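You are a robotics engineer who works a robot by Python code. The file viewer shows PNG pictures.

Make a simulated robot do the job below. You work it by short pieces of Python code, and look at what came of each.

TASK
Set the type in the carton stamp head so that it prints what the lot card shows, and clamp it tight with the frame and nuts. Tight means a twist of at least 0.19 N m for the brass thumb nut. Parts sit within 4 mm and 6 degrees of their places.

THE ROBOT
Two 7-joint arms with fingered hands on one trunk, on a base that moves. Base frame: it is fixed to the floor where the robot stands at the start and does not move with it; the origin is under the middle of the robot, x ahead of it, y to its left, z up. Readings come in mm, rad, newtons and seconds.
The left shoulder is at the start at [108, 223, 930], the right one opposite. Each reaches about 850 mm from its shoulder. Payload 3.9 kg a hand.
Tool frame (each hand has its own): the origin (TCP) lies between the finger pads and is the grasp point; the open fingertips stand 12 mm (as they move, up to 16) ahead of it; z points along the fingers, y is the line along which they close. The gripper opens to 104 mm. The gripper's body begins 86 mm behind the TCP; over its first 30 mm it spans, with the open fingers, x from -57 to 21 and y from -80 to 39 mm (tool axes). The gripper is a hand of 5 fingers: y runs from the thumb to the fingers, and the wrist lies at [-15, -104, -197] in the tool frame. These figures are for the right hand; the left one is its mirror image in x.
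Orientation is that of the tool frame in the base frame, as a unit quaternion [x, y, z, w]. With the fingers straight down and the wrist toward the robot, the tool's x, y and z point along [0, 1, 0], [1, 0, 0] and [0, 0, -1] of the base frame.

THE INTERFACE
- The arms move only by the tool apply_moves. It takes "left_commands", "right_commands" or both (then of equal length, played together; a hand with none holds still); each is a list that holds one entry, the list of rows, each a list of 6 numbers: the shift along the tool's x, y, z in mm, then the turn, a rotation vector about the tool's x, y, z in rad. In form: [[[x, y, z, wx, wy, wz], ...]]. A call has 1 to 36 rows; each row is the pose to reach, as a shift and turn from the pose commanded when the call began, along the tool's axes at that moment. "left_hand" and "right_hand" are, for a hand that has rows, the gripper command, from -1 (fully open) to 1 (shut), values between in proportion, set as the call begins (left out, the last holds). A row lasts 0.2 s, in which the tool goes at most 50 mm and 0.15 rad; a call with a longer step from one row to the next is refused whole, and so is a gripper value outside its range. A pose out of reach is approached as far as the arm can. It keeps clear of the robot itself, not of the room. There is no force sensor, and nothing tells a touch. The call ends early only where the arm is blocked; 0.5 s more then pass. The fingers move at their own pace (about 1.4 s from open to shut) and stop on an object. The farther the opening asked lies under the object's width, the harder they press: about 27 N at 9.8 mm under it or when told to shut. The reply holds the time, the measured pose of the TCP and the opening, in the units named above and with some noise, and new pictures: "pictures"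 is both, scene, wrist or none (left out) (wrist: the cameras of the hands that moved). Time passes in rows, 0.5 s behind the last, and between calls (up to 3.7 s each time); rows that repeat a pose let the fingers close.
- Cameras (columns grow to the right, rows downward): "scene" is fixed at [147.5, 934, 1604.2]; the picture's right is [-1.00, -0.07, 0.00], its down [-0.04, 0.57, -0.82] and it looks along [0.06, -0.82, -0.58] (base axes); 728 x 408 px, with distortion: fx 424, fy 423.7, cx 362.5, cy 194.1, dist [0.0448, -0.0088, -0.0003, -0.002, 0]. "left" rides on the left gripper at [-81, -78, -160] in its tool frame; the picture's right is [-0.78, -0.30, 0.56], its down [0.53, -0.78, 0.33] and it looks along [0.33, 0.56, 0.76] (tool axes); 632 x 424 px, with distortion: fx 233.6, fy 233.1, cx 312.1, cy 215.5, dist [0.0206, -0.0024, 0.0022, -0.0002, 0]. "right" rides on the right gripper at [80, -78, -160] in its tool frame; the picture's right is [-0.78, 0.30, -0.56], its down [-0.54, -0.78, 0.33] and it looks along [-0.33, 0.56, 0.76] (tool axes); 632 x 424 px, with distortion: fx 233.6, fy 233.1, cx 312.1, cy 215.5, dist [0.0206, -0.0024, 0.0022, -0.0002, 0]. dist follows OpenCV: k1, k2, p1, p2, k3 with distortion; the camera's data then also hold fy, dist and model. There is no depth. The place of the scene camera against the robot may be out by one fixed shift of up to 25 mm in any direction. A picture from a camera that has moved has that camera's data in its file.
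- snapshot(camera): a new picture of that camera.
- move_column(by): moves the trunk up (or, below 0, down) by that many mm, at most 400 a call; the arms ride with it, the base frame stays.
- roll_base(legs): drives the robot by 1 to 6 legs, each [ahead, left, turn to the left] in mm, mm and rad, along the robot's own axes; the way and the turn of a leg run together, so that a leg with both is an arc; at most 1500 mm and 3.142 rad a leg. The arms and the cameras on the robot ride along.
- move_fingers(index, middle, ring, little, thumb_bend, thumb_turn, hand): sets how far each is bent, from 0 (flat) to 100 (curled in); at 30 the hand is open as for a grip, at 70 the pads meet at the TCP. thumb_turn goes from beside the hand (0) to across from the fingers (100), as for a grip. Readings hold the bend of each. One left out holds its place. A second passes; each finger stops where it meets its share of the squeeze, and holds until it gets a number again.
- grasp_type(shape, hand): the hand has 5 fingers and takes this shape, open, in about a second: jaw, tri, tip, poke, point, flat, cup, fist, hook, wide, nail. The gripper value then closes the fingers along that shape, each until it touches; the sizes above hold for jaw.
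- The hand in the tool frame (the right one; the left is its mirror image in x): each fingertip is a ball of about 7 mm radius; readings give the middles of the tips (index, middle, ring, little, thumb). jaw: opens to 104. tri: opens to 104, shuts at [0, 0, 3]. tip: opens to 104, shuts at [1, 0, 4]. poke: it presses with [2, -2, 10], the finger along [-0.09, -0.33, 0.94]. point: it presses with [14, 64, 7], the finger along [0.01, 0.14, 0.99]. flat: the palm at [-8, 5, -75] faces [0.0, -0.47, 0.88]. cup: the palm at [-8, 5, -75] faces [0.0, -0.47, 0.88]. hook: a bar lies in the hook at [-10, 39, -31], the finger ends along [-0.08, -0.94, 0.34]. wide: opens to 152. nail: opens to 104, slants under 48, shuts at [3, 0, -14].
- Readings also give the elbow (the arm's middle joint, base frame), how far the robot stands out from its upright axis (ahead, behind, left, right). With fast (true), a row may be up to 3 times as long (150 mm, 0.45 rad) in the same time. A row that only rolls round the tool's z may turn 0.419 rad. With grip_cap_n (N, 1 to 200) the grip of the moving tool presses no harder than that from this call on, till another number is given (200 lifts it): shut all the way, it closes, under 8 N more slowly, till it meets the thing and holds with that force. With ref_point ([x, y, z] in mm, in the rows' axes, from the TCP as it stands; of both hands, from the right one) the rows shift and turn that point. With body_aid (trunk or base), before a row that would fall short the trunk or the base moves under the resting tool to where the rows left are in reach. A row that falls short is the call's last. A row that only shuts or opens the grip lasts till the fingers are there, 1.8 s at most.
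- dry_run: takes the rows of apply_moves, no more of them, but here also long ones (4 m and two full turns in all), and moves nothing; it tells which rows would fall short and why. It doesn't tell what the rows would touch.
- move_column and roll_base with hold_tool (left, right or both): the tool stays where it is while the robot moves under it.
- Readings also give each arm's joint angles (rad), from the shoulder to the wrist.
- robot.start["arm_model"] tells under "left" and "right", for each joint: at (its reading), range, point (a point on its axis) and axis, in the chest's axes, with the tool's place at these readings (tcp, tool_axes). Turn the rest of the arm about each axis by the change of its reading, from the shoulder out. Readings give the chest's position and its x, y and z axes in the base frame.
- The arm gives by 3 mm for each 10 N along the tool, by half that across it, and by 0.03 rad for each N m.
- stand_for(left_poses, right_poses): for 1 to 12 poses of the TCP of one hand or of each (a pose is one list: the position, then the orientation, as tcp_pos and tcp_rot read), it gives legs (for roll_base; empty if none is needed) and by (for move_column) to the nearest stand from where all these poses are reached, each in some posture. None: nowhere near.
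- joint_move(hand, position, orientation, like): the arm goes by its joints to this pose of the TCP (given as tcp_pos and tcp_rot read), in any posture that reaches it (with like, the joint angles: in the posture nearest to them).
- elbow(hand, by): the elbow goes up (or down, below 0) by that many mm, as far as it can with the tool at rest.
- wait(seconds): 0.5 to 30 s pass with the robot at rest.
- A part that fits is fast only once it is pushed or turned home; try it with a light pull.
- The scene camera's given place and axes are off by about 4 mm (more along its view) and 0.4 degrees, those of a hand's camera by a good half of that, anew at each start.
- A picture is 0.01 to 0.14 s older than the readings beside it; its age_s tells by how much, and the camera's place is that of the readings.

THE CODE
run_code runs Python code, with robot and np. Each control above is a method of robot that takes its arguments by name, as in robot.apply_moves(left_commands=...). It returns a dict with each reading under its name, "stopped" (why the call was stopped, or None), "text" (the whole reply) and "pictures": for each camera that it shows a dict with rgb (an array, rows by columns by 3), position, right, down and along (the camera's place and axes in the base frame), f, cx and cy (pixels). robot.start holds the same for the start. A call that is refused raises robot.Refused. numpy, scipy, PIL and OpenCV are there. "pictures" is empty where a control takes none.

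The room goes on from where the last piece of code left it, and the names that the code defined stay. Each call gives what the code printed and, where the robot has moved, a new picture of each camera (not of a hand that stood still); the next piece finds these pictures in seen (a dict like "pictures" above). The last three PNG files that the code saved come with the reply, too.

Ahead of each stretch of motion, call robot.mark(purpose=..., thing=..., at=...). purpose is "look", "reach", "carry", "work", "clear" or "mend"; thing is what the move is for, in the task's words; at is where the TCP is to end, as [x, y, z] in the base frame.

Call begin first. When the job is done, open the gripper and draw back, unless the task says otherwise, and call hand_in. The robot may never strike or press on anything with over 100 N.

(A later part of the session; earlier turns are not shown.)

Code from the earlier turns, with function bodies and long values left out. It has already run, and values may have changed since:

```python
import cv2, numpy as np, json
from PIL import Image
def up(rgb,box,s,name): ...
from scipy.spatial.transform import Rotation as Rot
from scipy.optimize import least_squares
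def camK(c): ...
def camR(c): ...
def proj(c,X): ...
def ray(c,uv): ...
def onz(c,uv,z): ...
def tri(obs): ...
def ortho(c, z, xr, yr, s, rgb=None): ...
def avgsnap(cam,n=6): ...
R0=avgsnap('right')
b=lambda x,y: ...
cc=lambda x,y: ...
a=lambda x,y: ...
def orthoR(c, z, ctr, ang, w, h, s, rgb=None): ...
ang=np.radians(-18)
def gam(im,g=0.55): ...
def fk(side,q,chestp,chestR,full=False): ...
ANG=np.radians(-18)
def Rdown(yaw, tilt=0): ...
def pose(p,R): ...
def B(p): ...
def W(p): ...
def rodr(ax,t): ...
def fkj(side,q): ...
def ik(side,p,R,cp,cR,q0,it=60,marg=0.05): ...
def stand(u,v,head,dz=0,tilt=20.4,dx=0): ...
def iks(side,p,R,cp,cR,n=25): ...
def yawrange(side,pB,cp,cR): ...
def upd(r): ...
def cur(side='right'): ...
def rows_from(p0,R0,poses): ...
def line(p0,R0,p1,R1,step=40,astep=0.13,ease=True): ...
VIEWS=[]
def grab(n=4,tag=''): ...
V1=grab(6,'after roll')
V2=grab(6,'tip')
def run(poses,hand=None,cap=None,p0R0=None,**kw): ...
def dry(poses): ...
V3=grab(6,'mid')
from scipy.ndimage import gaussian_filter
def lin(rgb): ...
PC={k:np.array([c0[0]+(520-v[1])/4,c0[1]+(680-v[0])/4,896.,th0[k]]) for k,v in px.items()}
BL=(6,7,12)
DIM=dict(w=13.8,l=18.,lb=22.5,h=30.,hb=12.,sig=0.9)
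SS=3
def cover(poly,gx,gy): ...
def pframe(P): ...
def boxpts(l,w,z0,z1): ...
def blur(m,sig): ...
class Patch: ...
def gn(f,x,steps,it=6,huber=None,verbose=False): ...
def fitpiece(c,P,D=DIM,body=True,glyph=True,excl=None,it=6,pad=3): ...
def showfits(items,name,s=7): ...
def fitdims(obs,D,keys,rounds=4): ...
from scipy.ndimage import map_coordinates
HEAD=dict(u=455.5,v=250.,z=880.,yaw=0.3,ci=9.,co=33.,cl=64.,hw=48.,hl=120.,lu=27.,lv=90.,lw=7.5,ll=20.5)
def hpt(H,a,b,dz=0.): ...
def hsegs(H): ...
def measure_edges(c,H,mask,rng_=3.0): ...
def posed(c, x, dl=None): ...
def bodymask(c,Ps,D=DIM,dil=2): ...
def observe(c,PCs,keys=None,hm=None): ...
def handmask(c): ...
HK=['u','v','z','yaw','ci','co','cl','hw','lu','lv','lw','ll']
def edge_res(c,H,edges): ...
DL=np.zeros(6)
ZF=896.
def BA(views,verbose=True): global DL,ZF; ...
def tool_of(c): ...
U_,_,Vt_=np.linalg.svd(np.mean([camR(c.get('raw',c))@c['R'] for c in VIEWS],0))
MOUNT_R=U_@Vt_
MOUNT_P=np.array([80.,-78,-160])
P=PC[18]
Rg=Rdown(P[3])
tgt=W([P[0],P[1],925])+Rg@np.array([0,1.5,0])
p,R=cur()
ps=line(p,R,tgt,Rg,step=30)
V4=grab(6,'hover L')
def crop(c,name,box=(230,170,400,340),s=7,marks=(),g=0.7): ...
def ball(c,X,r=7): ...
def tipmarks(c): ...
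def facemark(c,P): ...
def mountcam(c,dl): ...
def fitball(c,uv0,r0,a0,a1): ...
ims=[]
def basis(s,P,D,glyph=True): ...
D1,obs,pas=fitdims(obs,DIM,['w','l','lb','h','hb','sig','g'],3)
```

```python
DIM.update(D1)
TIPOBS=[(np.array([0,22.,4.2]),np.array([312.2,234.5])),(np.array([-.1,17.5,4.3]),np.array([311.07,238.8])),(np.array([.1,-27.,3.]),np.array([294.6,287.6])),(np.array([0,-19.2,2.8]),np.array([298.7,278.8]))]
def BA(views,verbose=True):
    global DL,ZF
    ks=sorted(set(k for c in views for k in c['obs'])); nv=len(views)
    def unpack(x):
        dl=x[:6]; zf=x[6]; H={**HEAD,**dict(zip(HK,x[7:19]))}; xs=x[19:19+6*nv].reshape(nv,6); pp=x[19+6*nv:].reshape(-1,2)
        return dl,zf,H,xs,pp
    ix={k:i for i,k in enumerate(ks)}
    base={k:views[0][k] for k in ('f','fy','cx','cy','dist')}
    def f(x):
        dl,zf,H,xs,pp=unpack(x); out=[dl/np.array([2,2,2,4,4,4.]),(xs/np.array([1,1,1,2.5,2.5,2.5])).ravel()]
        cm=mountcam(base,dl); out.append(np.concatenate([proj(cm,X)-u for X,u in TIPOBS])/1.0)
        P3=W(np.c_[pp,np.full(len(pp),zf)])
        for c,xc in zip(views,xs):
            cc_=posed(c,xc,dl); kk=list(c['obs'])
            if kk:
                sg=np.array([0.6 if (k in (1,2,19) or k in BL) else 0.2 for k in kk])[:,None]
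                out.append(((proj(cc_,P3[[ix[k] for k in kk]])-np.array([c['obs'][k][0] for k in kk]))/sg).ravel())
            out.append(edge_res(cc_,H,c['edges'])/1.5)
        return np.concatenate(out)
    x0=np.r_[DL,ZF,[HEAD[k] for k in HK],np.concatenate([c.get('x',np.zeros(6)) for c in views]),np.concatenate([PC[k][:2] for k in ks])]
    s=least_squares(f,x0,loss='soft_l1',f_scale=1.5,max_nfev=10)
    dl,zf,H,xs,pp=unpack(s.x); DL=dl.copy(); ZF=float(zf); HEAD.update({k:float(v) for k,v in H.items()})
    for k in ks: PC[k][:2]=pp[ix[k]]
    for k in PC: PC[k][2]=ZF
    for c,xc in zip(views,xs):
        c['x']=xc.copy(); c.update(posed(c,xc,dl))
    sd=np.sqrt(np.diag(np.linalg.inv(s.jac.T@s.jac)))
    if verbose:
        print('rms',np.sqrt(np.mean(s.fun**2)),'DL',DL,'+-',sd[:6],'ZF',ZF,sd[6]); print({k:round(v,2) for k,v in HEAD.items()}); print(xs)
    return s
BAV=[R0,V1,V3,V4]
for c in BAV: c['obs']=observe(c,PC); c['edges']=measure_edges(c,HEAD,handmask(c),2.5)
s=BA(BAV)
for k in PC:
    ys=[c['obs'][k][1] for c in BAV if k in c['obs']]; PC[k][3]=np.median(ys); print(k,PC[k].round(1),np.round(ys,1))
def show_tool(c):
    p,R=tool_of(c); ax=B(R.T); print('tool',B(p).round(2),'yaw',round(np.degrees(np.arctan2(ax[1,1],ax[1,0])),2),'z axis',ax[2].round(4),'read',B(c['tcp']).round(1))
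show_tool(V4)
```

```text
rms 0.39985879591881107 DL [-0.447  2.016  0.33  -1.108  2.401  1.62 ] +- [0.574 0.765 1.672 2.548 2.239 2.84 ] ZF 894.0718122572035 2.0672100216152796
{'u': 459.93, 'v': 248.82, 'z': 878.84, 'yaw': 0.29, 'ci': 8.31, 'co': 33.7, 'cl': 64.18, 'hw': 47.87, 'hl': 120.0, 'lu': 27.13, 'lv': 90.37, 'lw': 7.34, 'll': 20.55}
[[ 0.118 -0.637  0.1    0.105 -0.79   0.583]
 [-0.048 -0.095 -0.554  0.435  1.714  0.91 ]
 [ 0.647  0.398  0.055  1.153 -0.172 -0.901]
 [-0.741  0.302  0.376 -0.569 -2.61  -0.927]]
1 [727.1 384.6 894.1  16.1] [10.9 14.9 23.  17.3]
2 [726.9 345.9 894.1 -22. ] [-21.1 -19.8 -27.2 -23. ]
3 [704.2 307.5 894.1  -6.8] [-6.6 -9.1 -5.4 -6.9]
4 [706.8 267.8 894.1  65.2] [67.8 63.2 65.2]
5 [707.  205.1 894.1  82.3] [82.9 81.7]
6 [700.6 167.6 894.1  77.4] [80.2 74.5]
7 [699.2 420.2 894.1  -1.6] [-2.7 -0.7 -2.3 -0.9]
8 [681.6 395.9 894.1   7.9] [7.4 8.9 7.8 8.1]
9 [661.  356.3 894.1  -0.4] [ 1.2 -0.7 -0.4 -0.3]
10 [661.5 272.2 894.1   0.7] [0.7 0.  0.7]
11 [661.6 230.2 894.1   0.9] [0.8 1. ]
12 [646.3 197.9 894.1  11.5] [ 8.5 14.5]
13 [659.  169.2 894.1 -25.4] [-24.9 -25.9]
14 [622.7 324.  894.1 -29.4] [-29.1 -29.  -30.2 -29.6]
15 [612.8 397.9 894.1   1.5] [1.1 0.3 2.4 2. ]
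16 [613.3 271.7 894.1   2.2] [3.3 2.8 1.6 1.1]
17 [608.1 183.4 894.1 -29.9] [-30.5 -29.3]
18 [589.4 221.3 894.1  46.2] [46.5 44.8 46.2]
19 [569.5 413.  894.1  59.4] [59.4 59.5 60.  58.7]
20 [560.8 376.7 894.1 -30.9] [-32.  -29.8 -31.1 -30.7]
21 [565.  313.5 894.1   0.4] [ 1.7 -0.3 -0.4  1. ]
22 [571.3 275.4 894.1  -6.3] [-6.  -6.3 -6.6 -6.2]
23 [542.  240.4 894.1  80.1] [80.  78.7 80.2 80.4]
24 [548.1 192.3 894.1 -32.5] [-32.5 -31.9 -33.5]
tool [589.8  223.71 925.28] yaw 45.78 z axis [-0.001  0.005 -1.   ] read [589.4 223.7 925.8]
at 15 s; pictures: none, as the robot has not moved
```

```python
TRAY=set(PC)      # pieces still standing untouched in the tray
SET={}            # pieces in the head: key -> pose
def localize(c,nmax=8,skip=(),extra=None,rng_=3.0,verbose=True):
    c.update(posed(c,c.get('x0',np.zeros(6)),DL)); hm=handmask(c)
    others={**{k:PC[k] for k in TRAY},**SET}
    if extra is not None: hm=hm|extra
    cand=[]
    for k in TRAY:
        if k in skip or k in BL: continue
        X=W(PC[k][:3]); 
        if (X-c['position'])@c['along']<70: continue
        uv=proj(c,X)
        if 25<uv[0]<607 and 25<uv[1]<400 and not hm[int(uv[1]),int(uv[0])]: cand.append((np.linalg.norm(X-c['position'])+(150 if k in(1,2,19) else 0),k))
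    keys=[k for d,k in sorted(cand)][:nmax]
    c['obs']=observe(c,others,keys,hm) if keys else {}
    em=hm|bodymask(c,list(SET.values()),dil=2) if SET else hm
    x=c.get('x0',np.zeros(6))
    for rep in range(2):
        c['edges']=measure_edges(c,HEAD,em,rng_ if rep==0 else 1.5)
        kk=list(c['obs'])
        def f(x):
            cc_=posed(c,x,DL); out=[x/np.array([1,1,1,2.5,2.5,2.5]),edge_res(cc_,HEAD,c['edges'])/1.5]
            if kk: out.append(((proj(cc_,W(np.array([PC[k][:3] for k in kk])))-np.array([c['obs'][k][0] for k in kk]))/np.array([0.6 if k in(1,2,19) else 0.2 for k in kk])[:,None]).ravel())
            return np.concatenate(out)
        s=least_squares(f,x,loss='soft_l1',f_scale=1.5,max_nfev=12); x=s.x; c['x']=x.copy(); c.update(posed(c,x,DL))
    c['tp'],c['tR']=tool_of(c)
    if verbose: print('loc n',len(kk),len(c['edges']),'rms %.2f'%np.sqrt(np.mean(s.fun**2)),'x',x.round(1),end=' '); show_tool(c)
    return c
V4['tp'],V4['tR']=tool_of(V4)
P=PC[18]; Rg=Rdown(P[3]); tgt=W([P[0],P[1],ZF-1.8])-Rg@np.array([0,0.3,0])
ps=line(V4['tp'],V4['tR'],tgt,Rg,step=10)
robot.mark(purpose='reach',thing='type L',at=list(map(float,tgt)))
run(ps,hand=0.47,p0R0=(V4['tp'],V4['tR']))
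c=localize(grab(4,'at L'),skip=(18,)); print('target',B(tgt))
crop(c,'a.png',marks=tipmarks(c)+[facemark(c,PC[18])])
```

```text
t 16.8 B [590.  221.3 891.9] err [ 0.8  0.1 -0.4] rot err deg [ 0.16  0.2  -0.02] gap 26.4 tips [-0.3, 20.6, 4.5] [0.5, -20.6, 3.5] q [2.053, 0.977, -1.225, 1.796, 1.648, -1.356, 0.176] stopped None
loc n 7 33 rms 0.80 x [ 0.7  0.6  0.3  0.4 -3.   0.6] tool [589.53 221.79 892.8 ] yaw 46.27 z axis [-0.     0.004 -1.   ] read [590.  221.3 891.9]
target [589.17  221.13  892.272]
at 17 s; pictures: scene, right, a.png
```

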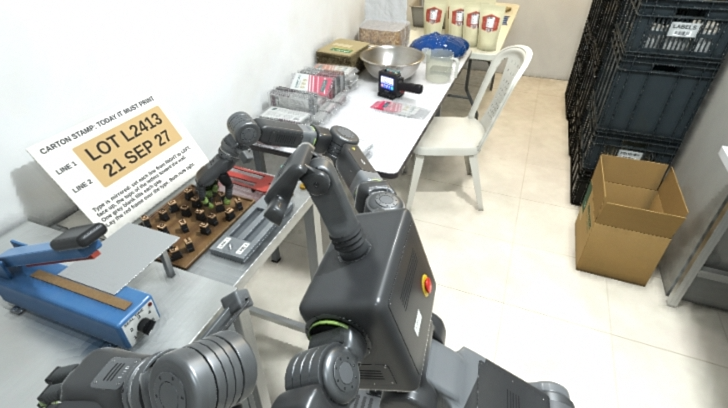

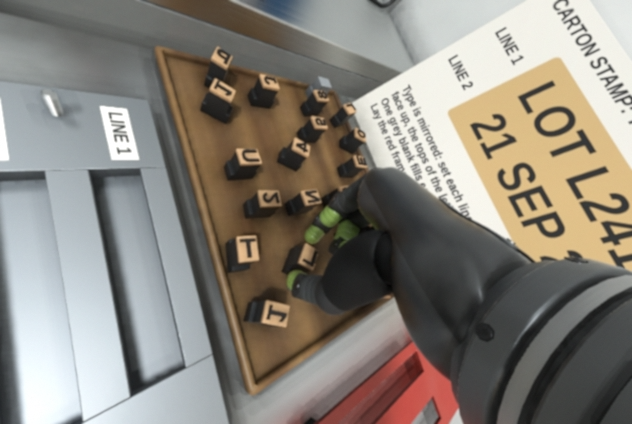

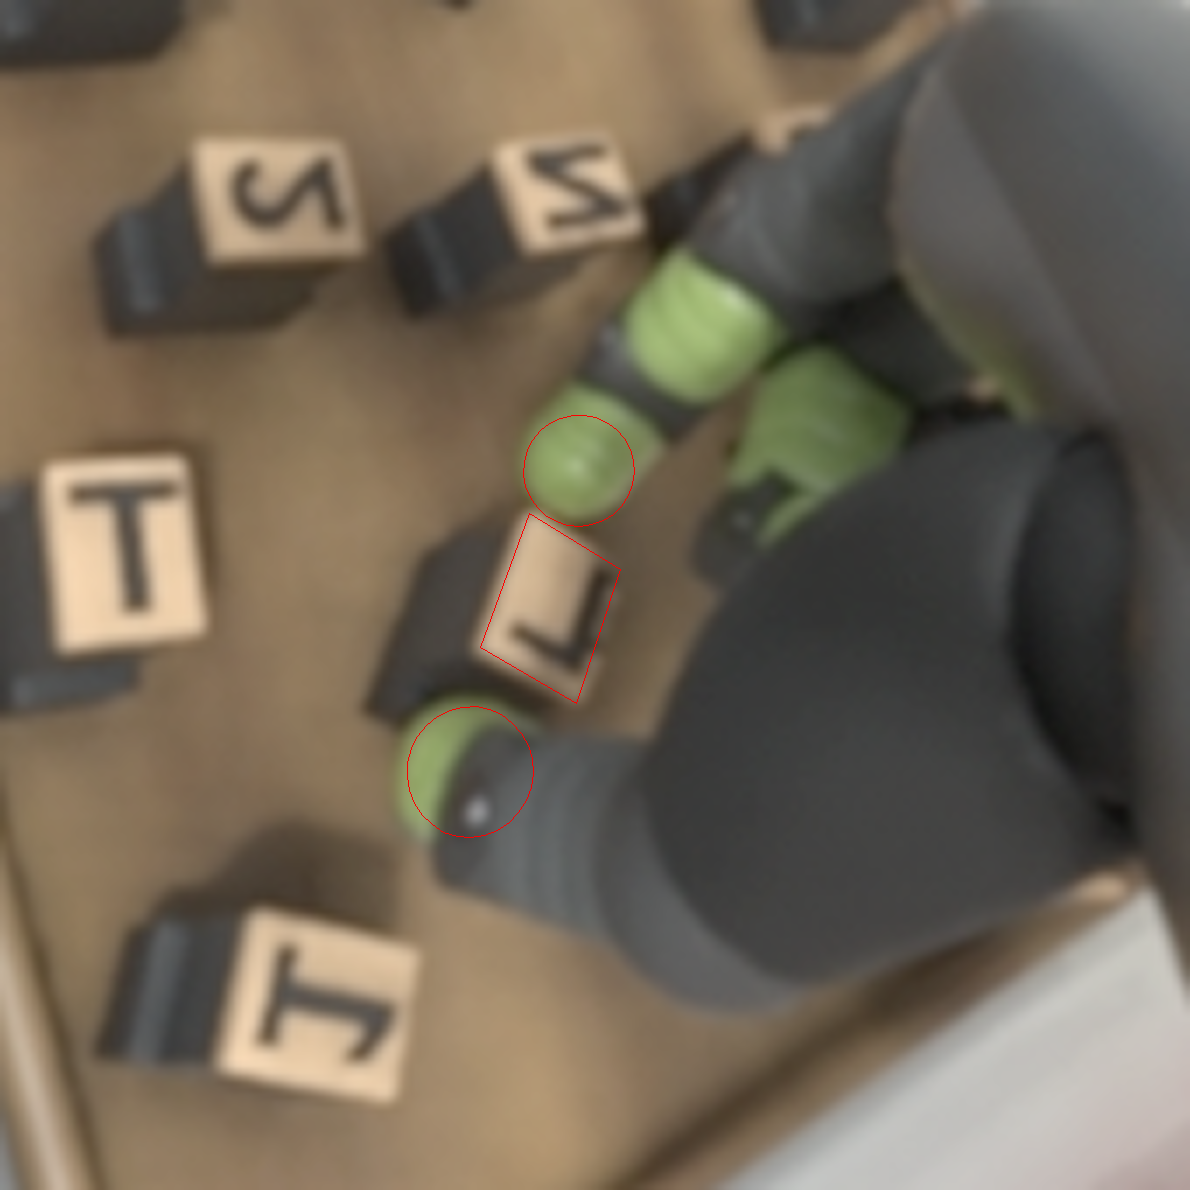

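```python
def hold(hand,n=1,cap=None):
    p,R=cur(); return run([(p,R)]*n,hand=hand,cap=cap)
hold(1,1,cap=10)
c=localize(grab(4,'grip L'),skip=(18,))
ex=handmask(c)|bodymask(c,[PC[j] for j in TRAY if j!=18],dil=1)
Q,e,pa=fitpiece(c,PC[18],excl=ex); print(Q,PC[18],e)
crop(c,'a.png',marks=tipmarks(c)+[facemark(c,Q)]); showfits([(pa,Q,DIM,True)],'b.png',8)
CG=c; QG=Q
```

```text
t 18.4 B [590.2 221.1 891.7] err [ 0.2 -0.2 -0.2] rot err deg [0. 0. 0.] gap 15.8 tips [1.1, 14.7, 3.9] [-0.5, -13.3, 2.6] q [2.051, 0.977, -1.225, 1.796, 1.648, -1.354, 0.175] stopped None
loc n 7 33 rms 0.70 x [ 0.7  0.7  0.3 -0.1 -2.9  0.6] tool [589.69 221.69 892.65] yaw 46.28 z axis [-0.     0.004 -1.   ] read [590.2 221.1 891.7]
[590.893 222.853 894.072  48.548] [589.378 221.346 894.072  46.166] 0.06281766029145698
at 18 s; pictures: scene, right, a.png, b.png
```

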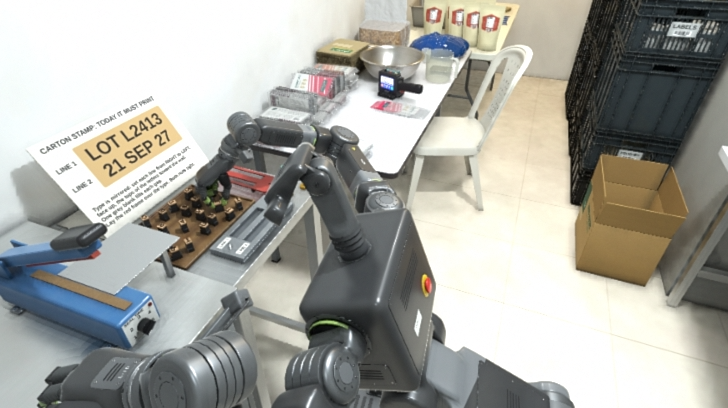

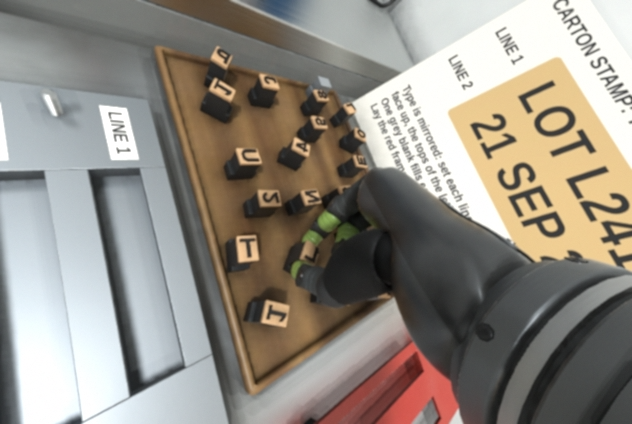

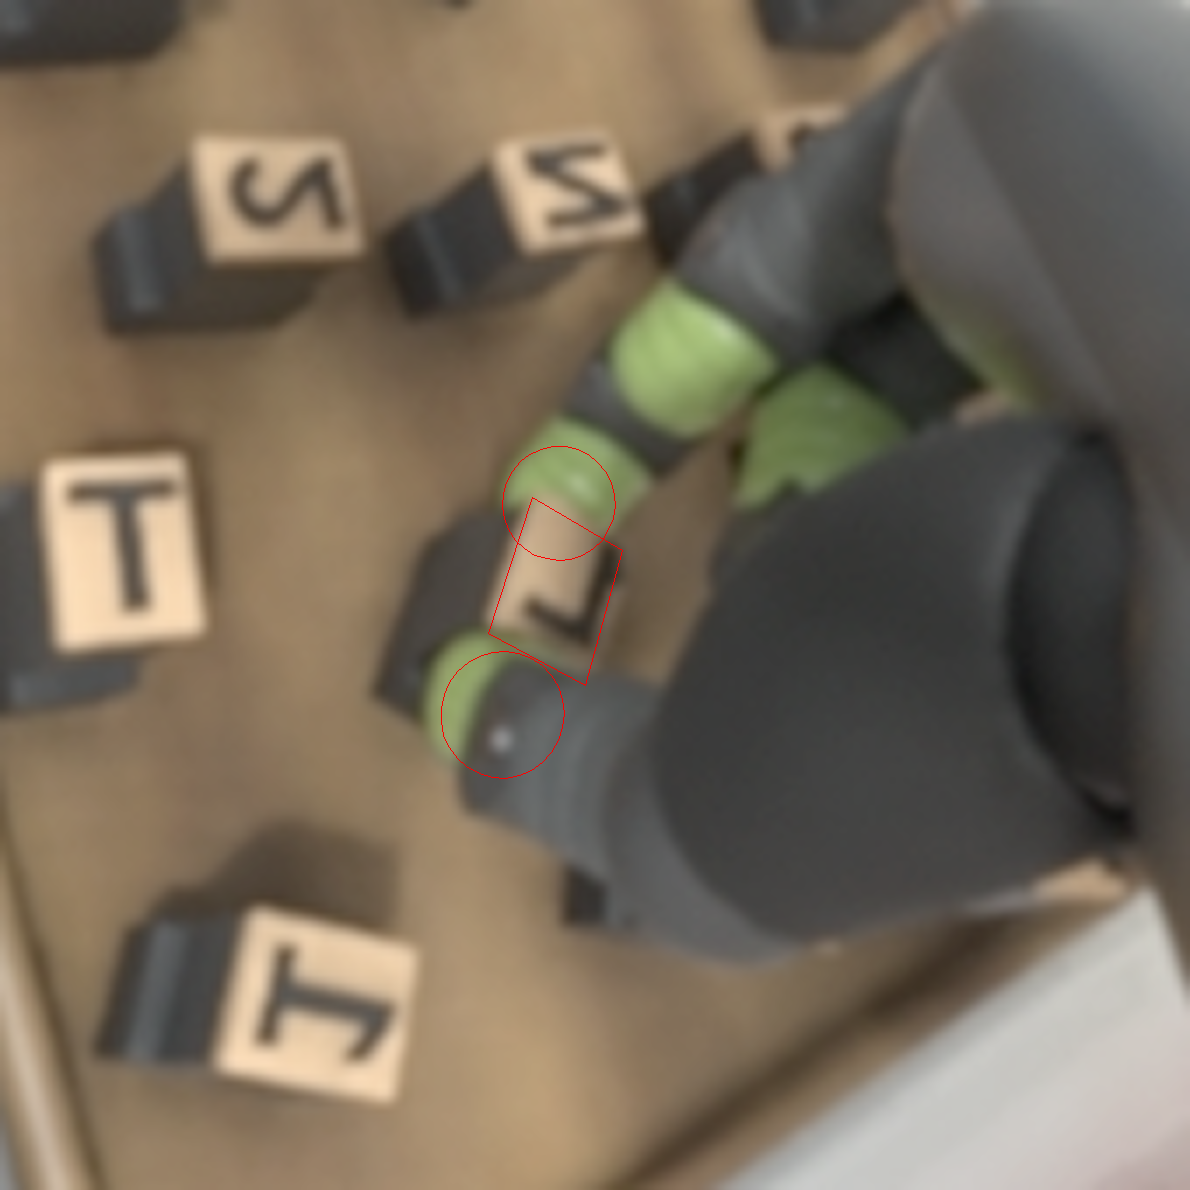

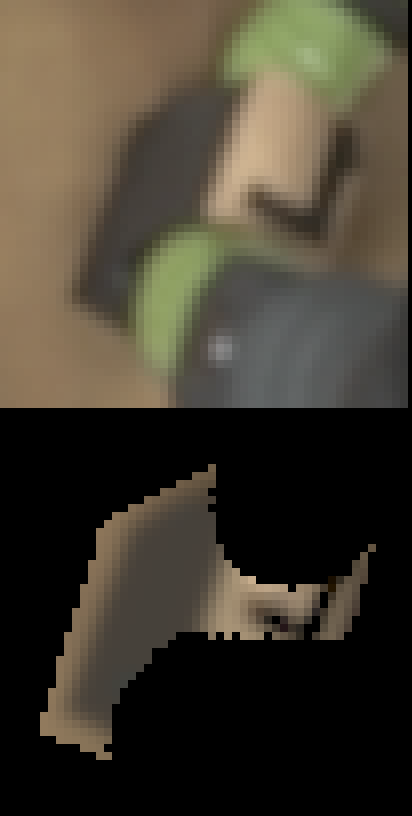

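```python
def yaw_of(R,near=0):
    y=np.degrees(np.arctan2(R[1,1],R[0,1])-ANG); return y-360*np.round((y-near)/360)
YAW=[46.]
def path(p0,R0,vias,R1=None,vmax=40,wmax=8.0,blend=12,v0=9,v1=6):
    # vias: list of (u,v,z,yaw) in the bench frame; corners rounded; returns poses
    y0=yaw_of(R0,YAW[0]); Pn=np.array([np.r_[B(p0),y0]]+[np.array(v,float) for v in vias])
    sc=np.array([1,1,1,vmax/wmax]); dense=[Pn[0]]
    for i in range(1,len(Pn)):
        if i<len(Pn)-1:
            d0=Pn[i-1]-Pn[i]; d1=Pn[i+1]-Pn[i]; n0=np.linalg.norm(d0*sc); n1=np.linalg.norm(d1*sc)
            bl=blend[i-1] if np.ndim(blend) else blend
            b0,b1=(bl if np.ndim(bl) else (bl,bl))
            A=Pn[i]+d0*min(b0/max(n0,1e-6),.5); C=Pn[i]+d1*min(b1/max(n1,1e-6),.5)
            dense+=list(np.linspace(dense[-1],A,40)[1:]); t=np.linspace(0,1,30)[1:,None]; dense+=list((1-t)**2*A+2*t*(1-t)*Pn[i]+t*t*C)
        else: dense+=list(np.linspace(dense[-1],Pn[i],40)[1:])
    D=np.array(dense); dd=np.diff(D,axis=0); ds=np.maximum(np.linalg.norm(dd[:,:3],axis=1),abs(dd[:,3])*vmax/wmax)+1e-9
    s=np.r_[0,np.cumsum(ds)]; sm=(s[1:]+s[:-1])/2; acc=7.
    v=np.minimum(vmax,np.minimum(np.sqrt(v0**2+2*acc*sm),np.sqrt(v1**2+2*acc*0.7*(s[-1]-sm))))
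    t=np.r_[0,np.cumsum(ds/v)]; n=max(1,int(np.ceil(t[-1]))); tt=np.arange(1,n+1)/n*t[-1]
    Q=np.stack([np.interp(tt,t,D[:,j]) for j in range(4)],1)
    e0=Rot.from_matrix(Rdown(y0).T@R0).as_rotvec(); e1=np.zeros(3) if R1 is None else Rot.from_matrix(Rdown(Pn[-1,3]).T@R1).as_rotvec()
    out=[]
    for i,q in enumerate(Q):
        f=(i+1)/n; out.append((W(q[:3]),Rdown(q[3])@Rot.from_rotvec(e0*(1-f)+e1*f).as_matrix()))
    return out
def go(c,vias,R1=None,hand=None,cap=None,check=True,**kw):
    p0,R0_=(c['tp'],c['tR']) if c is not None else cur()
    ps=path(p0,R0_,vias,R1,**kw)
    if check:
        t=robot.dry_run(right_commands=[rows_from(p0,R0_,ps)])['text'].split('\n')[0]
        if 'every row' not in t: raise RuntimeError(t)
    r=run(ps,hand=hand,cap=cap,p0R0=(p0,R0_)); YAW[0]=vias[-1][3]; print(len(ps),'rows')
    return r
def inhand(c,Q):
    o,R=pframe(Q); return c['tR'].T@(o-c['tp']),c['tR'].T@R
def piece_from(c,ih):
    o=c['tp']+c['tR']@ih[0]; R=c['tR']@ih[1]; y=np.arctan2(R[1,0],R[0,0])
    rv=np.degrees(Rot.from_matrix(Rot.from_euler('z',y).as_matrix().T@R).as_rotvec())
    return np.r_[B(o),np.degrees(y-ANG)+rv[2],rv[0],rv[1]]
def tool_for(P,ih):
    o,R=pframe(P); Rt=R@ih[1].T; return o-Rt@ih[0],Rt
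def slotP(a_,b_,zface,flip=False): 
    return np.r_[B(hpt(HEAD,a_,b_))[:2],zface,HEAD['yaw']+(180 if flip else 0)]
IH=inhand(CG,np.r_[QG[:3],47.3]); print(IH[0])
tp_,tR_=tool_for(slotP(21,-53.5,HEAD['z']+30+4),IH); e=B(tp_); ye=yaw_of(tR_); s0=B(CG['tp'])
robot.mark(purpose='carry',thing='type L',at=list(map(float,tp_)))
vias=[(s0[0],s0[1],936,46.2),(e[0],e[1],936,ye),(e[0],e[1],e[2],ye)]
for p_,R_ in path(CG['tp'],CG['tR'],vias,blend=[(10,25),(25,10)]): print(B(p_).round(1),round(yaw_of(R_),1))
go(CG,vias,blend=[(10,25),(25,10)]); TRAY.discard(18)
c=grab(4,'hover slot')
c.update(posed(c,np.zeros(6),DL)); c['tp'],c['tR']=tool_of(c)
c=localize(c,extra=bodymask(c,[piece_from(c,IH)],dil=3)); Q=piece_from(c,IH); print(Q, 'want',slotP(21,-53.5,HEAD['z']+34))
def chanmark(c,ln):
    sg=1 if ln==1 else -1; return proj(c,hpt(HEAD,sg*np.array([8.5,33.5,33.5,8.5]),np.array([-64,-64,64,64.])))
def footmark(c,P):
    o,R=pframe(P); return proj(c,boxpts(DIM['lb'],DIM['w'],-DIM['h'],0)[:4]@R.T+o)
crop(c,'a.png',box=(240,200,360,320),s=10,marks=[facemark(c,Q),footmark(c,Q),chanmark(c,1)])
```

```text
[-0.068  1.676 -1.415]
[589.7 221.7 905. ] 46.3
[589.7 221.7 924.2] 46.2
[579.8 219.3 936. ] 42.0
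[564.3 215.7 936. ] 35.4
[546.1 211.3 936. ] 27.6
[528.6 207.2 936. ] 20.2
[513.4 203.6 936. ] 13.7
[500.4 200.5 936. ] 8.2
[489.7 197.9 936. ] 3.6
[481.3 195.9 932.5] 0.0
[479.5 195.5 919.8] -0.7
[479.5 195.5 911.4] -0.7
t 21.2 B [479.  194.6 911.1] err [-0.5 -0.9 -0.3] rot err deg [-0.14  0.39 -0.07] gap 15.8 tips [1.1, 14.7, 3.9] [-0.5, -13.3, 2.6] q [2.292, 1.04, -1.278, 2.278, 1.484, -1.784, 1.318] stopped None
12 rows
loc n 8 41 rms 0.82 x [ 0.3  0.8  1.6  1.1 -2.1  0.2] tool [478.78 195.72 911.72] yaw -0.68 z axis [-0.005 -0.004 -1.   ] read [479.  194.6 911.1]
[480.46  195.643 913.128   0.343  -0.405   0.483] want [481.199 195.43  912.838   0.286]
at 21 s; pictures: scene, right, a.png
```

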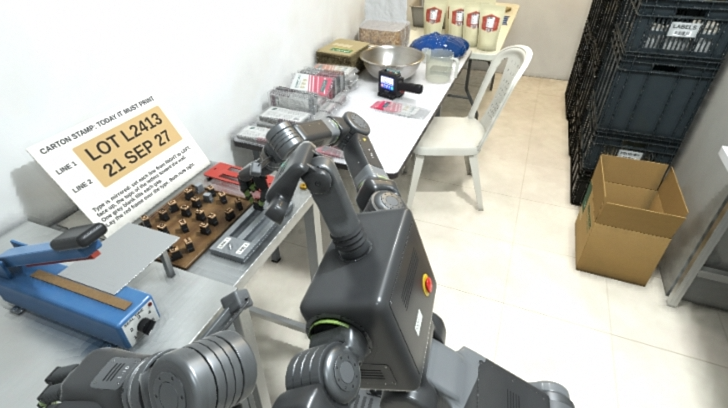

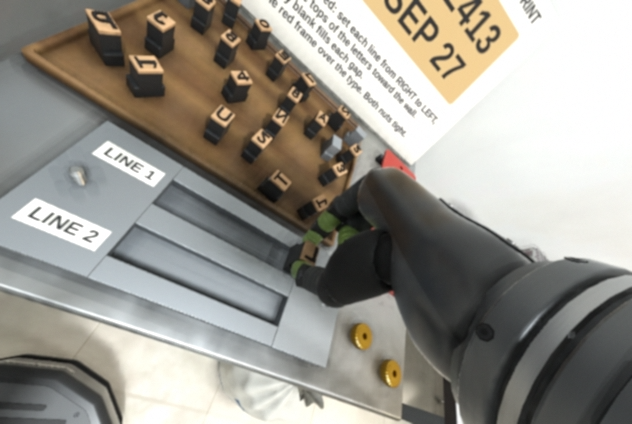

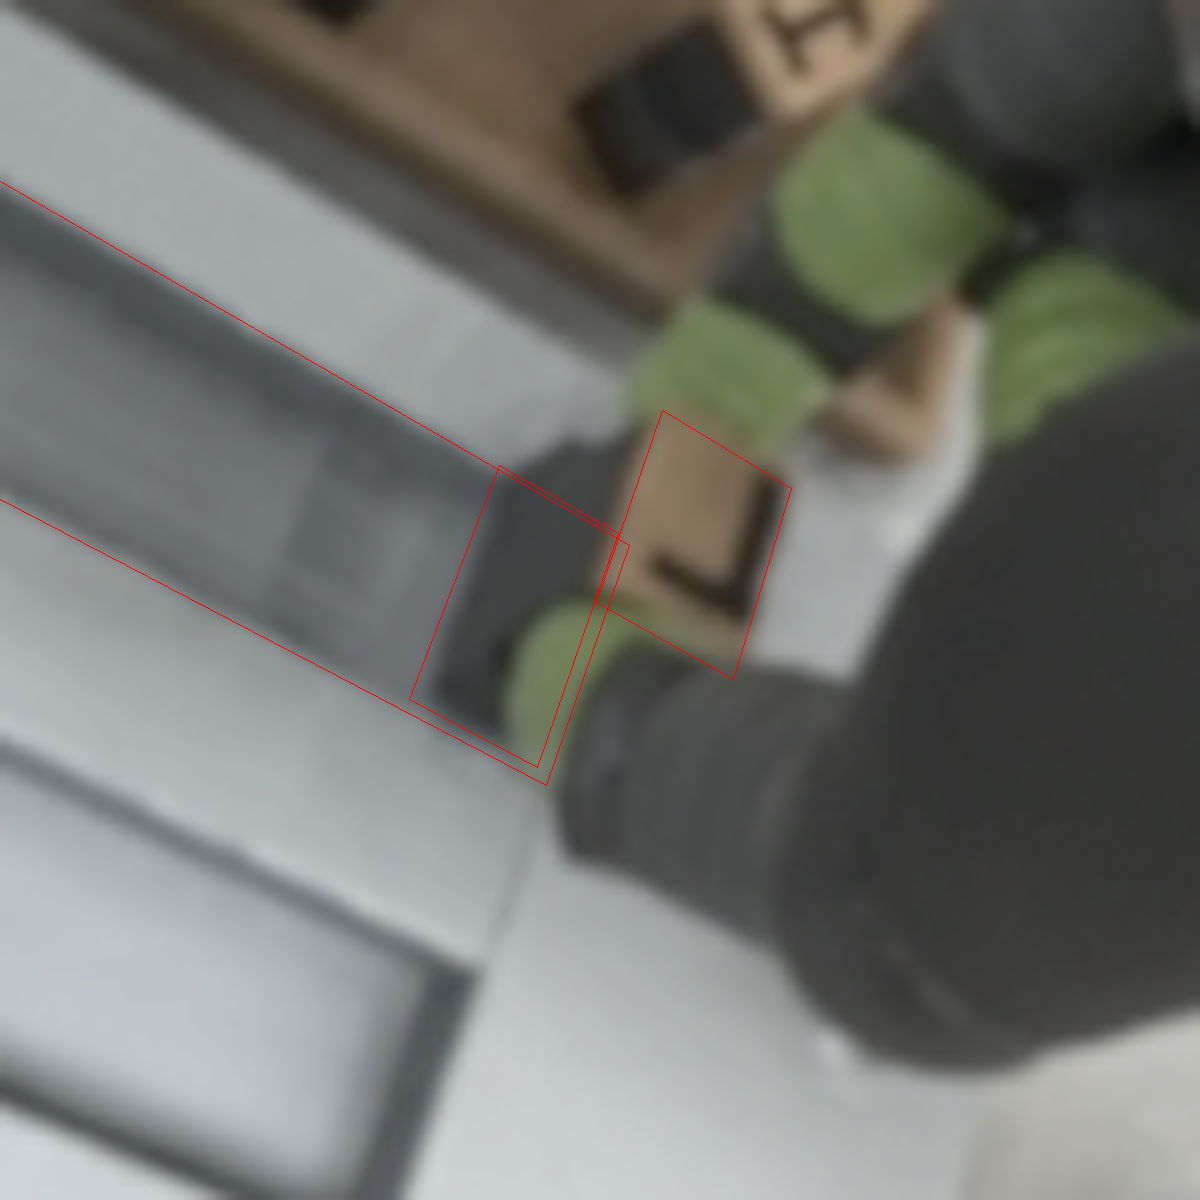

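```python
CH=c
def profile(c,p,q,n,r=10,step=.1):
    # linear brightness across a 3D segment p-q, along the 3D direction n
    G=lin(c['rgb']).mean(-1); s=np.arange(-r,r,step); t=np.linspace(0,1,30)
    X=p[None,None]+(q-p)[None,None]*t[:,None,None]+s[None,:,None]*n[None,None]
    uv=proj(c,X); return s,map_coordinates(G,[uv[...,1],uv[...,0]],order=3).mean(0)
dn=np.array([0,0,-1.])
for nm,cc_,p,q in [('l2 right wall',c,hpt(HEAD,-28,-64),hpt(HEAD,-18,-64)),('l1 far wall',c,hpt(HEAD,33.5,-10),hpt(HEAD,33.5,20)),('l1 left wall R0',R0,hpt(HEAD,16,64),hpt(HEAD,28,64)),('l1 left V4',V4,hpt(HEAD,16,64),hpt(HEAD,26,64)),('l2 near V4',V4,hpt(HEAD,-33.5,-20),hpt(HEAD,-33.5,20))]:
    s,pr=profile(cc_,p,q,dn,22,1.); print(nm,[(int(a_),round(float(b_),3)) for a_,b_ in zip(s,pr) if a_>-5])
crop(c,'a.png',box=(270,225,335,290),s=16,g=.55)
```

```text
l2 right wall [(-4, 0.505), (-3, 0.469), (-2, 0.396), (-1, 0.294), (0, 0.191), (1, 0.112), (2, 0.067), (3, 0.047), (4, 0.041), (5, 0.039), (6, 0.038), (7, 0.037), (8, 0.039), (9, 0.048), (10, 0.063), (11, 0.083), (12, 0.104), (13, 0.122), (14, 0.137), (15, 0.151), (16, 0.165), (17, 0.181), (18, 0.199), (19, 0.217), (20, 0.234), (21, 0.248)]
l1 far wall [(-4, 0.266), (-3, 0.254), (-2, 0.225), (-1, 0.178), (0, 0.125), (1, 0.08), (2, 0.051), (3, 0.037), (4, 0.032), (5, 0.029), (6, 0.028), (7, 0.027), (8, 0.026), (9, 0.026), (10, 0.028), (11, 0.031), (12, 0.035), (13, 0.04), (14, 0.045), (15, 0.051), (16, 0.057), (17, 0.062), (18, 0.068), (19, 0.074), (20, 0.079), (21, 0.083)]
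l1 left wall R0 [(-4, 0.345), (-3, 0.34), (-2, 0.318), (-1, 0.273), (0, 0.214), (1, 0.157), (2, 0.115), (3, 0.09), (4, 0.078), (5, 0.071), (6, 0.066), (7, 0.063), (8, 0.064), (9, 0.069), (10, 0.08), (11, 0.093), (12, 0.108), (13, 0.12), (14, 0.13), (15, 0.137), (16, 0.143), (17, 0.149), (18, 0.155), (19, 0.161), (20, 0.167), (21, 0.175)]
l1 left V4 [(-4, 0.448), (-3, 0.435), (-2, 0.389), (-1, 0.309), (0, 0.215), (1, 0.137), (2, 0.092), (3, 0.073), (4, 0.066), (5, 0.063), (6, 0.061), (7, 0.062), (8, 0.07), (9, 0.088), (10, 0.116), (11, 0.146), (12, 0.171), (13, 0.188), (14, 0.199), (15, 0.206), (16, 0.214), (17, 0.221), (18, 0.228), (19, 0.235), (20, 0.243), (21, 0.251)]
l2 near V4 [(-4, 0.912), (-3, 0.889), (-2, 0.75), (-1, 0.479), (0, 0.235), (1, 0.108), (2, 0.067), (3, 0.058), (4, 0.055), (5, 0.051), (6, 0.046), (7, 0.042), (8, 0.039), (9, 0.035), (10, 0.031), (11, 0.027), (12, 0.024), (13, 0.023), (14, 0.025), (15, 0.029), (16, 0.033), (17, 0.037), (18, 0.04), (19, 0.044), (20, 0.047), (21, 0.05)]
at 21 s; pictures: a.png
```

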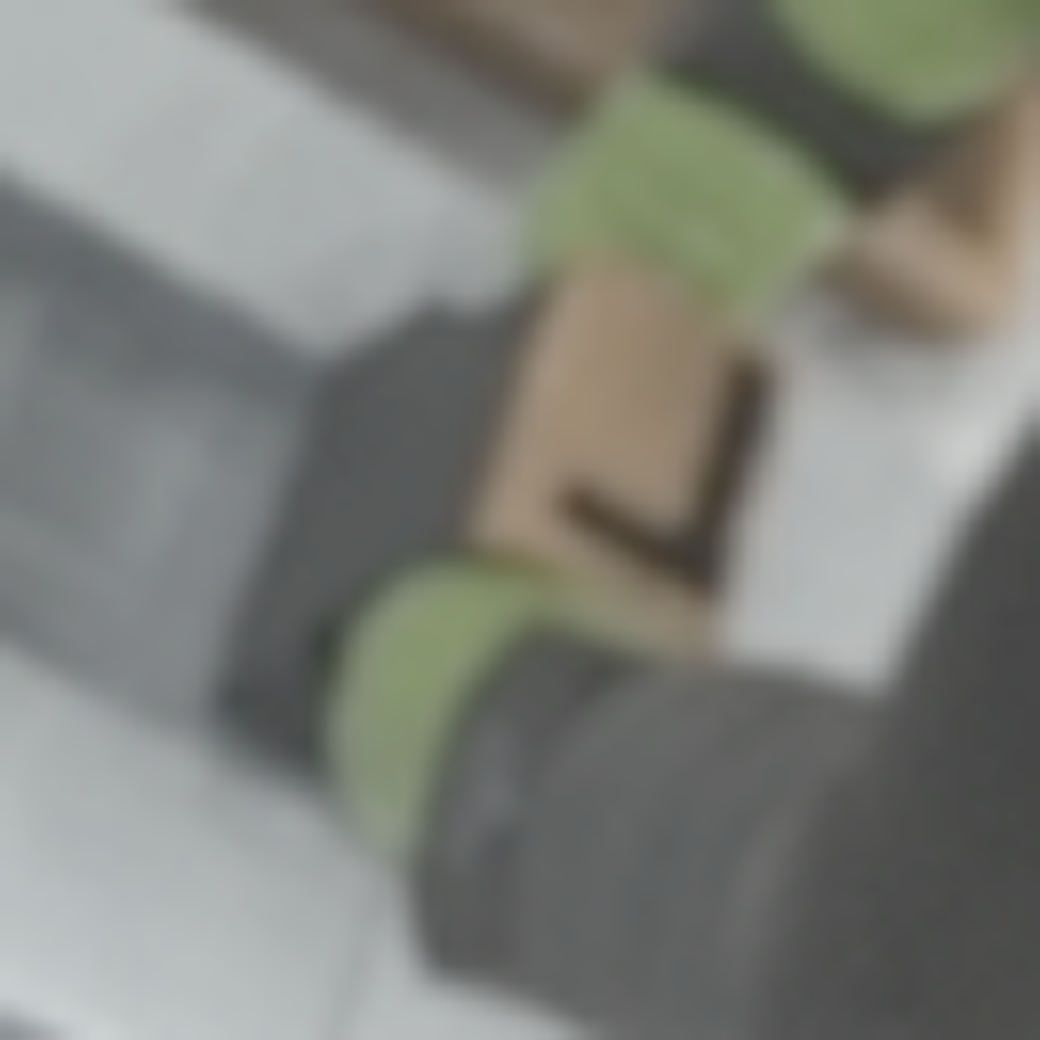

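```python
class Held:
    def __init__(s,c,P,ln=None,others=(),pad=4,D=None):
        D=D or DIM; s.c=c; o,R=pframe(P)
        pts=np.vstack([boxpts(D['l'],D['w'],0,0),boxpts(D['lb'],D['w'],D['hb']-D['h'],-D['h'])])@R.T+o; uv=proj(c,pts)
        s.x0,s.y0=np.floor(uv.min(0)-pad-4).astype(int); s.x1,s.y1=np.ceil(uv.max(0)+pad+4).astype(int)
        s.gx,s.gy=np.meshgrid(s.x0+(np.arange((s.x1-s.x0)*SS)-SS//2)/SS,s.y0+(np.arange((s.y1-s.y0)*SS)-SS//2)/SS)
        rgb=c['rgb'][s.y0:s.y1,s.x0:s.x1]; s.I=lin(rgb)
        m=cover(uv,s.gx,s.gy)[SS//2::SS,SS//2::SS]>.5
        s.m=cv2.dilate(m.astype(np.uint8),cv2.getStructuringElement(cv2.MORPH_ELLIPSE,(2*pad+1,2*pad+1)))>0
        p,Rt=c['tp'],c['tR']; T=c['tips']
        th=np.vstack([ball(c,p+Rt@(T[4]+[0.5,0,0]),10.3),ball(c,p+Rt@(T[4]+[0,-6,-25]),10.3)])
        s.m&=~(cover(th,s.gx,s.gy)[SS//2::SS,SS//2::SS]>.5)
        # beyond the face's right edge nothing is modelled
        rt=proj(c,np.array([[20,-D['w']/2+1.5,0],[-20,-D['w']/2+1.5,0],[-20,-30,0],[20,-30,0]])@R.T+o)
        s.m&=~(cover(rt,s.gx,s.gy)[SS//2::SS,SS//2::SS]>.5)
        s.idx=cover(np.vstack([ball(c,p+Rt@T[0],6.6),ball(c,p+Rt@(T[0]+[0,5,-6]),7.3)]),s.gx,s.gy)
        s.st=[]
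        if ln:
            sg=1 if ln==1 else -1; A=sg*np.array([8.4,33.6,33.6,8.4]); Bq=np.array([-64,-64,64,64.])
            op=cover(proj(c,hpt(HEAD,A,Bq)),s.gx,s.gy); fl=np.minimum(op,cover(proj(c,hpt(HEAD,A,Bq,-11)),s.gx,s.gy))
            xx=(s.gx-s.gx.mean())/20; yy=(s.gy-s.gy.mean())/20
            s.st=[op,fl,op*xx,op*yy]
        s.ot=[]
        for Q in others:
            o2,R2=pframe(Q); pr=lambda X:proj(c,X@R2.T+o2)
            bd=np.maximum(cover(pr(boxpts(D['l'],D['w'],0,D['hb']-D['h'])),s.gx,s.gy),cover(pr(boxpts(D['lb'],D['w'],D['hb']-D['h'],-19.5)),s.gx,s.gy))
            bd=np.maximum(bd,np.minimum(cover(pr(boxpts(D['lb'],D['w'],D['hb']-D['h'],-D['h'])),s.gx,s.gy),s.st[0] if (s.st and abs(Q[0]-P[0])<10) else 0))
            if bd.max()>0:
                s.ot.append((bd,cover(pr(boxpts(D['l'],D['w'],0,0)[:4]),s.gx,s.gy),(o2-o)@(o-c['position'])<0 and abs(Q[0]-P[0])>-1))
        for bd,fc,front in s.ot:
            ex=cv2.dilate(((bd if front else fc)[SS//2::SS,SS//2::SS]>.5).astype(np.uint8),np.ones((5,5),np.uint8))>0
            s.m&=~(ex&(True if front else ~m))
        s.wt=1/np.sqrt(s.I[s.m].mean(1)+0.02)
    def res(s,P,D,glyph=True,full=False):
        o,R=pframe(P); c=s.c; pr=lambda X:proj(c,X@R.T+o); cv=lambda X:cover(pr(X),s.gx,s.gy)
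        face=cv(boxpts(D['l'],D['w'],0,0)[:4]); neck=cv(boxpts(D['l'],D['w'],0,D['hb']-D['h'])); base=cv(boxpts(D['lb'],D['w'],D['hb']-D['h'],-D['h']))
        top=cv(boxpts(D['lb'],D['w'],D['hb']-D['h'],0)[:4]); side=cv(boxpts(D['l'],D['w'],0,-D['h'])[[0,3,4,7]])
        allb=np.maximum(neck,base); ix=s.idx*(1-neck); bg=(1-allb)*(1-s.idx)
        xx=(s.gx-s.gx.mean())/20; yy=(s.gy-s.gy.mean())/20; bd=np.clip(allb-face,0,1)*(1-ix)
        L=[face,face*xx,face*yy,bd,bd*xx,bd*yy,np.clip(top-neck,0,1)*(1-ix),ix,ix*xx,ix*yy,bg,bg*xx,bg*yy]+[bg*q for q in s.st]+[bg*q[0] for q in s.ot if not q[2]]
        if glyph:
            q=np.array([[1,1],[1,-1],[-1,-1],[-1,1.]])*8
            Hm=cv2.getPerspectiveTransform(pr(np.c_[q,np.full(4,D['g'])]).astype(np.float32),q.astype(np.float32))
            den=Hm[2,0]*s.gx+Hm[2,1]*s.gy+Hm[2,2]; A=(Hm[0,0]*s.gx+Hm[0,1]*s.gy+Hm[0,2])/den; Bq=(Hm[1,0]*s.gx+Hm[1,1]*s.gy+Hm[1,2])/den
            tb=[np.clip(1-abs(Bq-b_)/1.8,0,1) for b_ in np.linspace(-3.6,3.6,5)]
            for a_ in np.linspace(-5,5,6):
                ta=np.clip(1-abs(A-a_)/2.,0,1)
                for t_ in tb: L.append(ta*t_)
        Bs=np.stack([blur(x.astype(np.float32),D['sig']) for x in L],-1)
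        w=s.wt[:,None]; A=Bs[s.m].astype(float)*w; y=s.I[s.m].astype(float)*w
        co=np.linalg.solve(A.T@A+1e-2*np.eye(A.shape[1]),A.T@y)
        if full: return Bs@co
        return (A@co-y).ravel()
Q=piece_from(c,IH); hp=Held(c,Q,1)
for keys in ([],['h','lb','hb'],['h','lb','hb','l','sig']):
    f=lambda x:hp.res(np.r_[x[0],x[1],Q[2],x[2],Q[4:]],{**DIM,**dict(zip(keys,x[3:]))})
    x,e=gn(f,np.r_[Q[0],Q[1],Q[3],[DIM[k] for k in keys]],[.15,.15,.8]+[.03 if k=='sig' else .2 for k in keys],8); print(keys,x,e)
D2={**DIM,**dict(zip(keys,x[3:]))}; Q2=np.r_[x[0],x[1],Q[2],x[2],Q[4:]]
f=lambda x:hp.res(np.r_[x[0],x[1],Q[2],x[2:]],DIM)
x,e=gn(f,np.r_[Q[0],Q[1],Q[3:]],[.15,.15,.8,.5,.5],8); print('tilt',x,e)
showfits([(hp,Q2,D2,True),(hp,np.r_[x[0],x[1],Q[2],x[2:]],DIM,True)],'a.png',10); print(Q)
```

```text
[] [480.699 195.536   2.3  ] 0.026105372885049598
['h', 'lb', 'hb'] [480.797 195.662   2.951  28.266  22.597  13.022] 0.024221228819746567
['h', 'lb', 'hb', 'l', 'sig'] [479.56  195.743   2.316  28.11   24.305  13.081  20.462   1.009] 0.019681506708166024
tilt [481.506 195.736   1.891  -1.998   2.215] 0.021161191754042765
[480.46  195.643 913.128   0.343  -0.405   0.483]
at 21 s; pictures: a.png
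```

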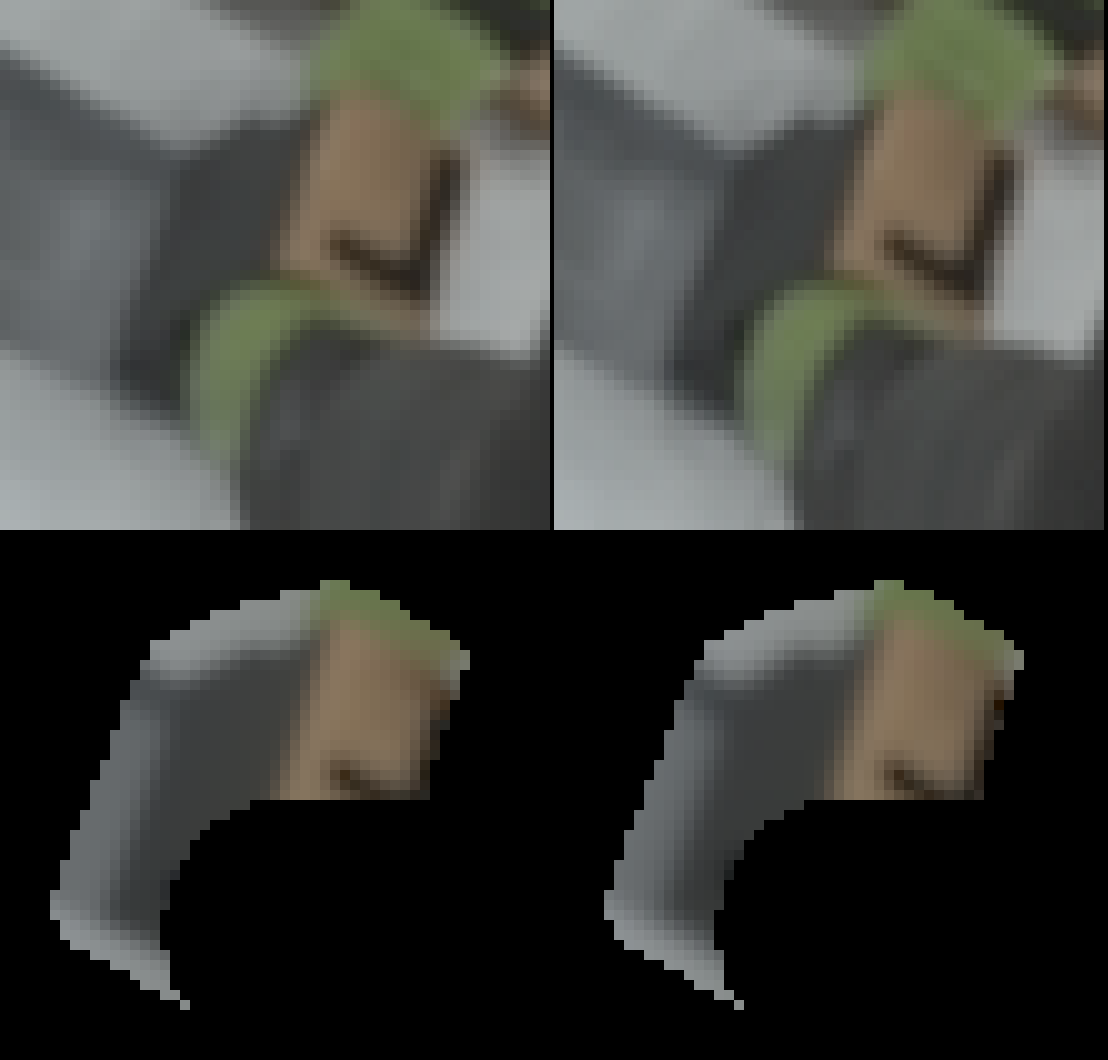

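```python
DH={**DIM,'h':28.3,'lb':22.9,'hb':12.5,'l':18.,'sig':1.1}
Qh=np.r_[480.7,195.65,Q[2],2.0,Q[4:]]; IH=inhand(c,Qh); print(IH[0])
ZS=HEAD['z']-11+28.3
def target(a_,b_,zf,ih,flip=False):
    tp_,tR_=tool_for(slotP(a_,b_,zf,flip),ih); return np.r_[B(tp_),yaw_of(tR_,YAW[0])],tR_
e1,R1_=target(21,-53.7,Qh[2]-2,IH); e2,_=target(21,-53.7,ZS+4,IH); print(e1,e2)
ps=[(W(e1[:3]),R1_),(W(e1[:3]-[0,0,2]),R1_),(W((e1+e2)[:3]/2-[0,0,1.5]),R1_),(W(e2[:3]),R1_)]
run(ps,p0R0=(c['tp'],c['tR'])); YAW[0]=e2[3]
def look_held(ih,ln,tag='',glyph=True,fit=True):
    c=grab(4,tag); c.update(posed(c,np.zeros(6),DL)); c['tp'],c['tR']=tool_of(c)
    c=localize(c,extra=bodymask(c,[piece_from(c,ih)],dil=3),nmax=5); Q=piece_from(c,ih)
    return c,Q
c,Q=look_held(IH,1,'in slot'); print(Q,'want',slotP(21,-53.7,ZS+4))
def footmark(c,P):
    o,R=pframe(P); return proj(c,boxpts(DH['lb'],DH['w'],-DH['h'],0)[:4]@R.T+o)
im1=crop(CH,None,box=(260,215,340,295),s=9,g=.55); im2=crop(c,None,box=(260,215,340,295),s=9,g=.55,marks=[facemark(c,Q),chanmark(c,1)])
Image.fromarray(np.hstack([im1,im2])).save('a.png')
```

```text
[-0.058  1.917 -1.416]
[479.292 195.372 909.707  -2.396] [479.292 195.372 898.716  -2.396]
t 22.5 B [479.6 193.8 898.7] err [ 0.3 -1.6 -0. ] rot err deg [-0.17 -0.41  0.19] gap 16.4 tips [-0.7, 13.9, 3.2] [0.7, -13.6, 3.3] q [2.264, 1.052, -1.29, 2.314, 1.44, -1.772, 1.361] stopped None
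loc n 4 39 rms 0.82 x [-0.4  0.3  1.   0.8 -1.9 -0.1] tool [479.9  195.02 898.63] yaw -2.13 z axis [ 0.011  0.002 -1.   ] read [479.6 193.8 898.7]
[481.798 194.889 900.072   0.553  -0.045  -0.482] want [481.2   195.23  900.138   0.286]
at 22 s; pictures: scene, right, a.png
```

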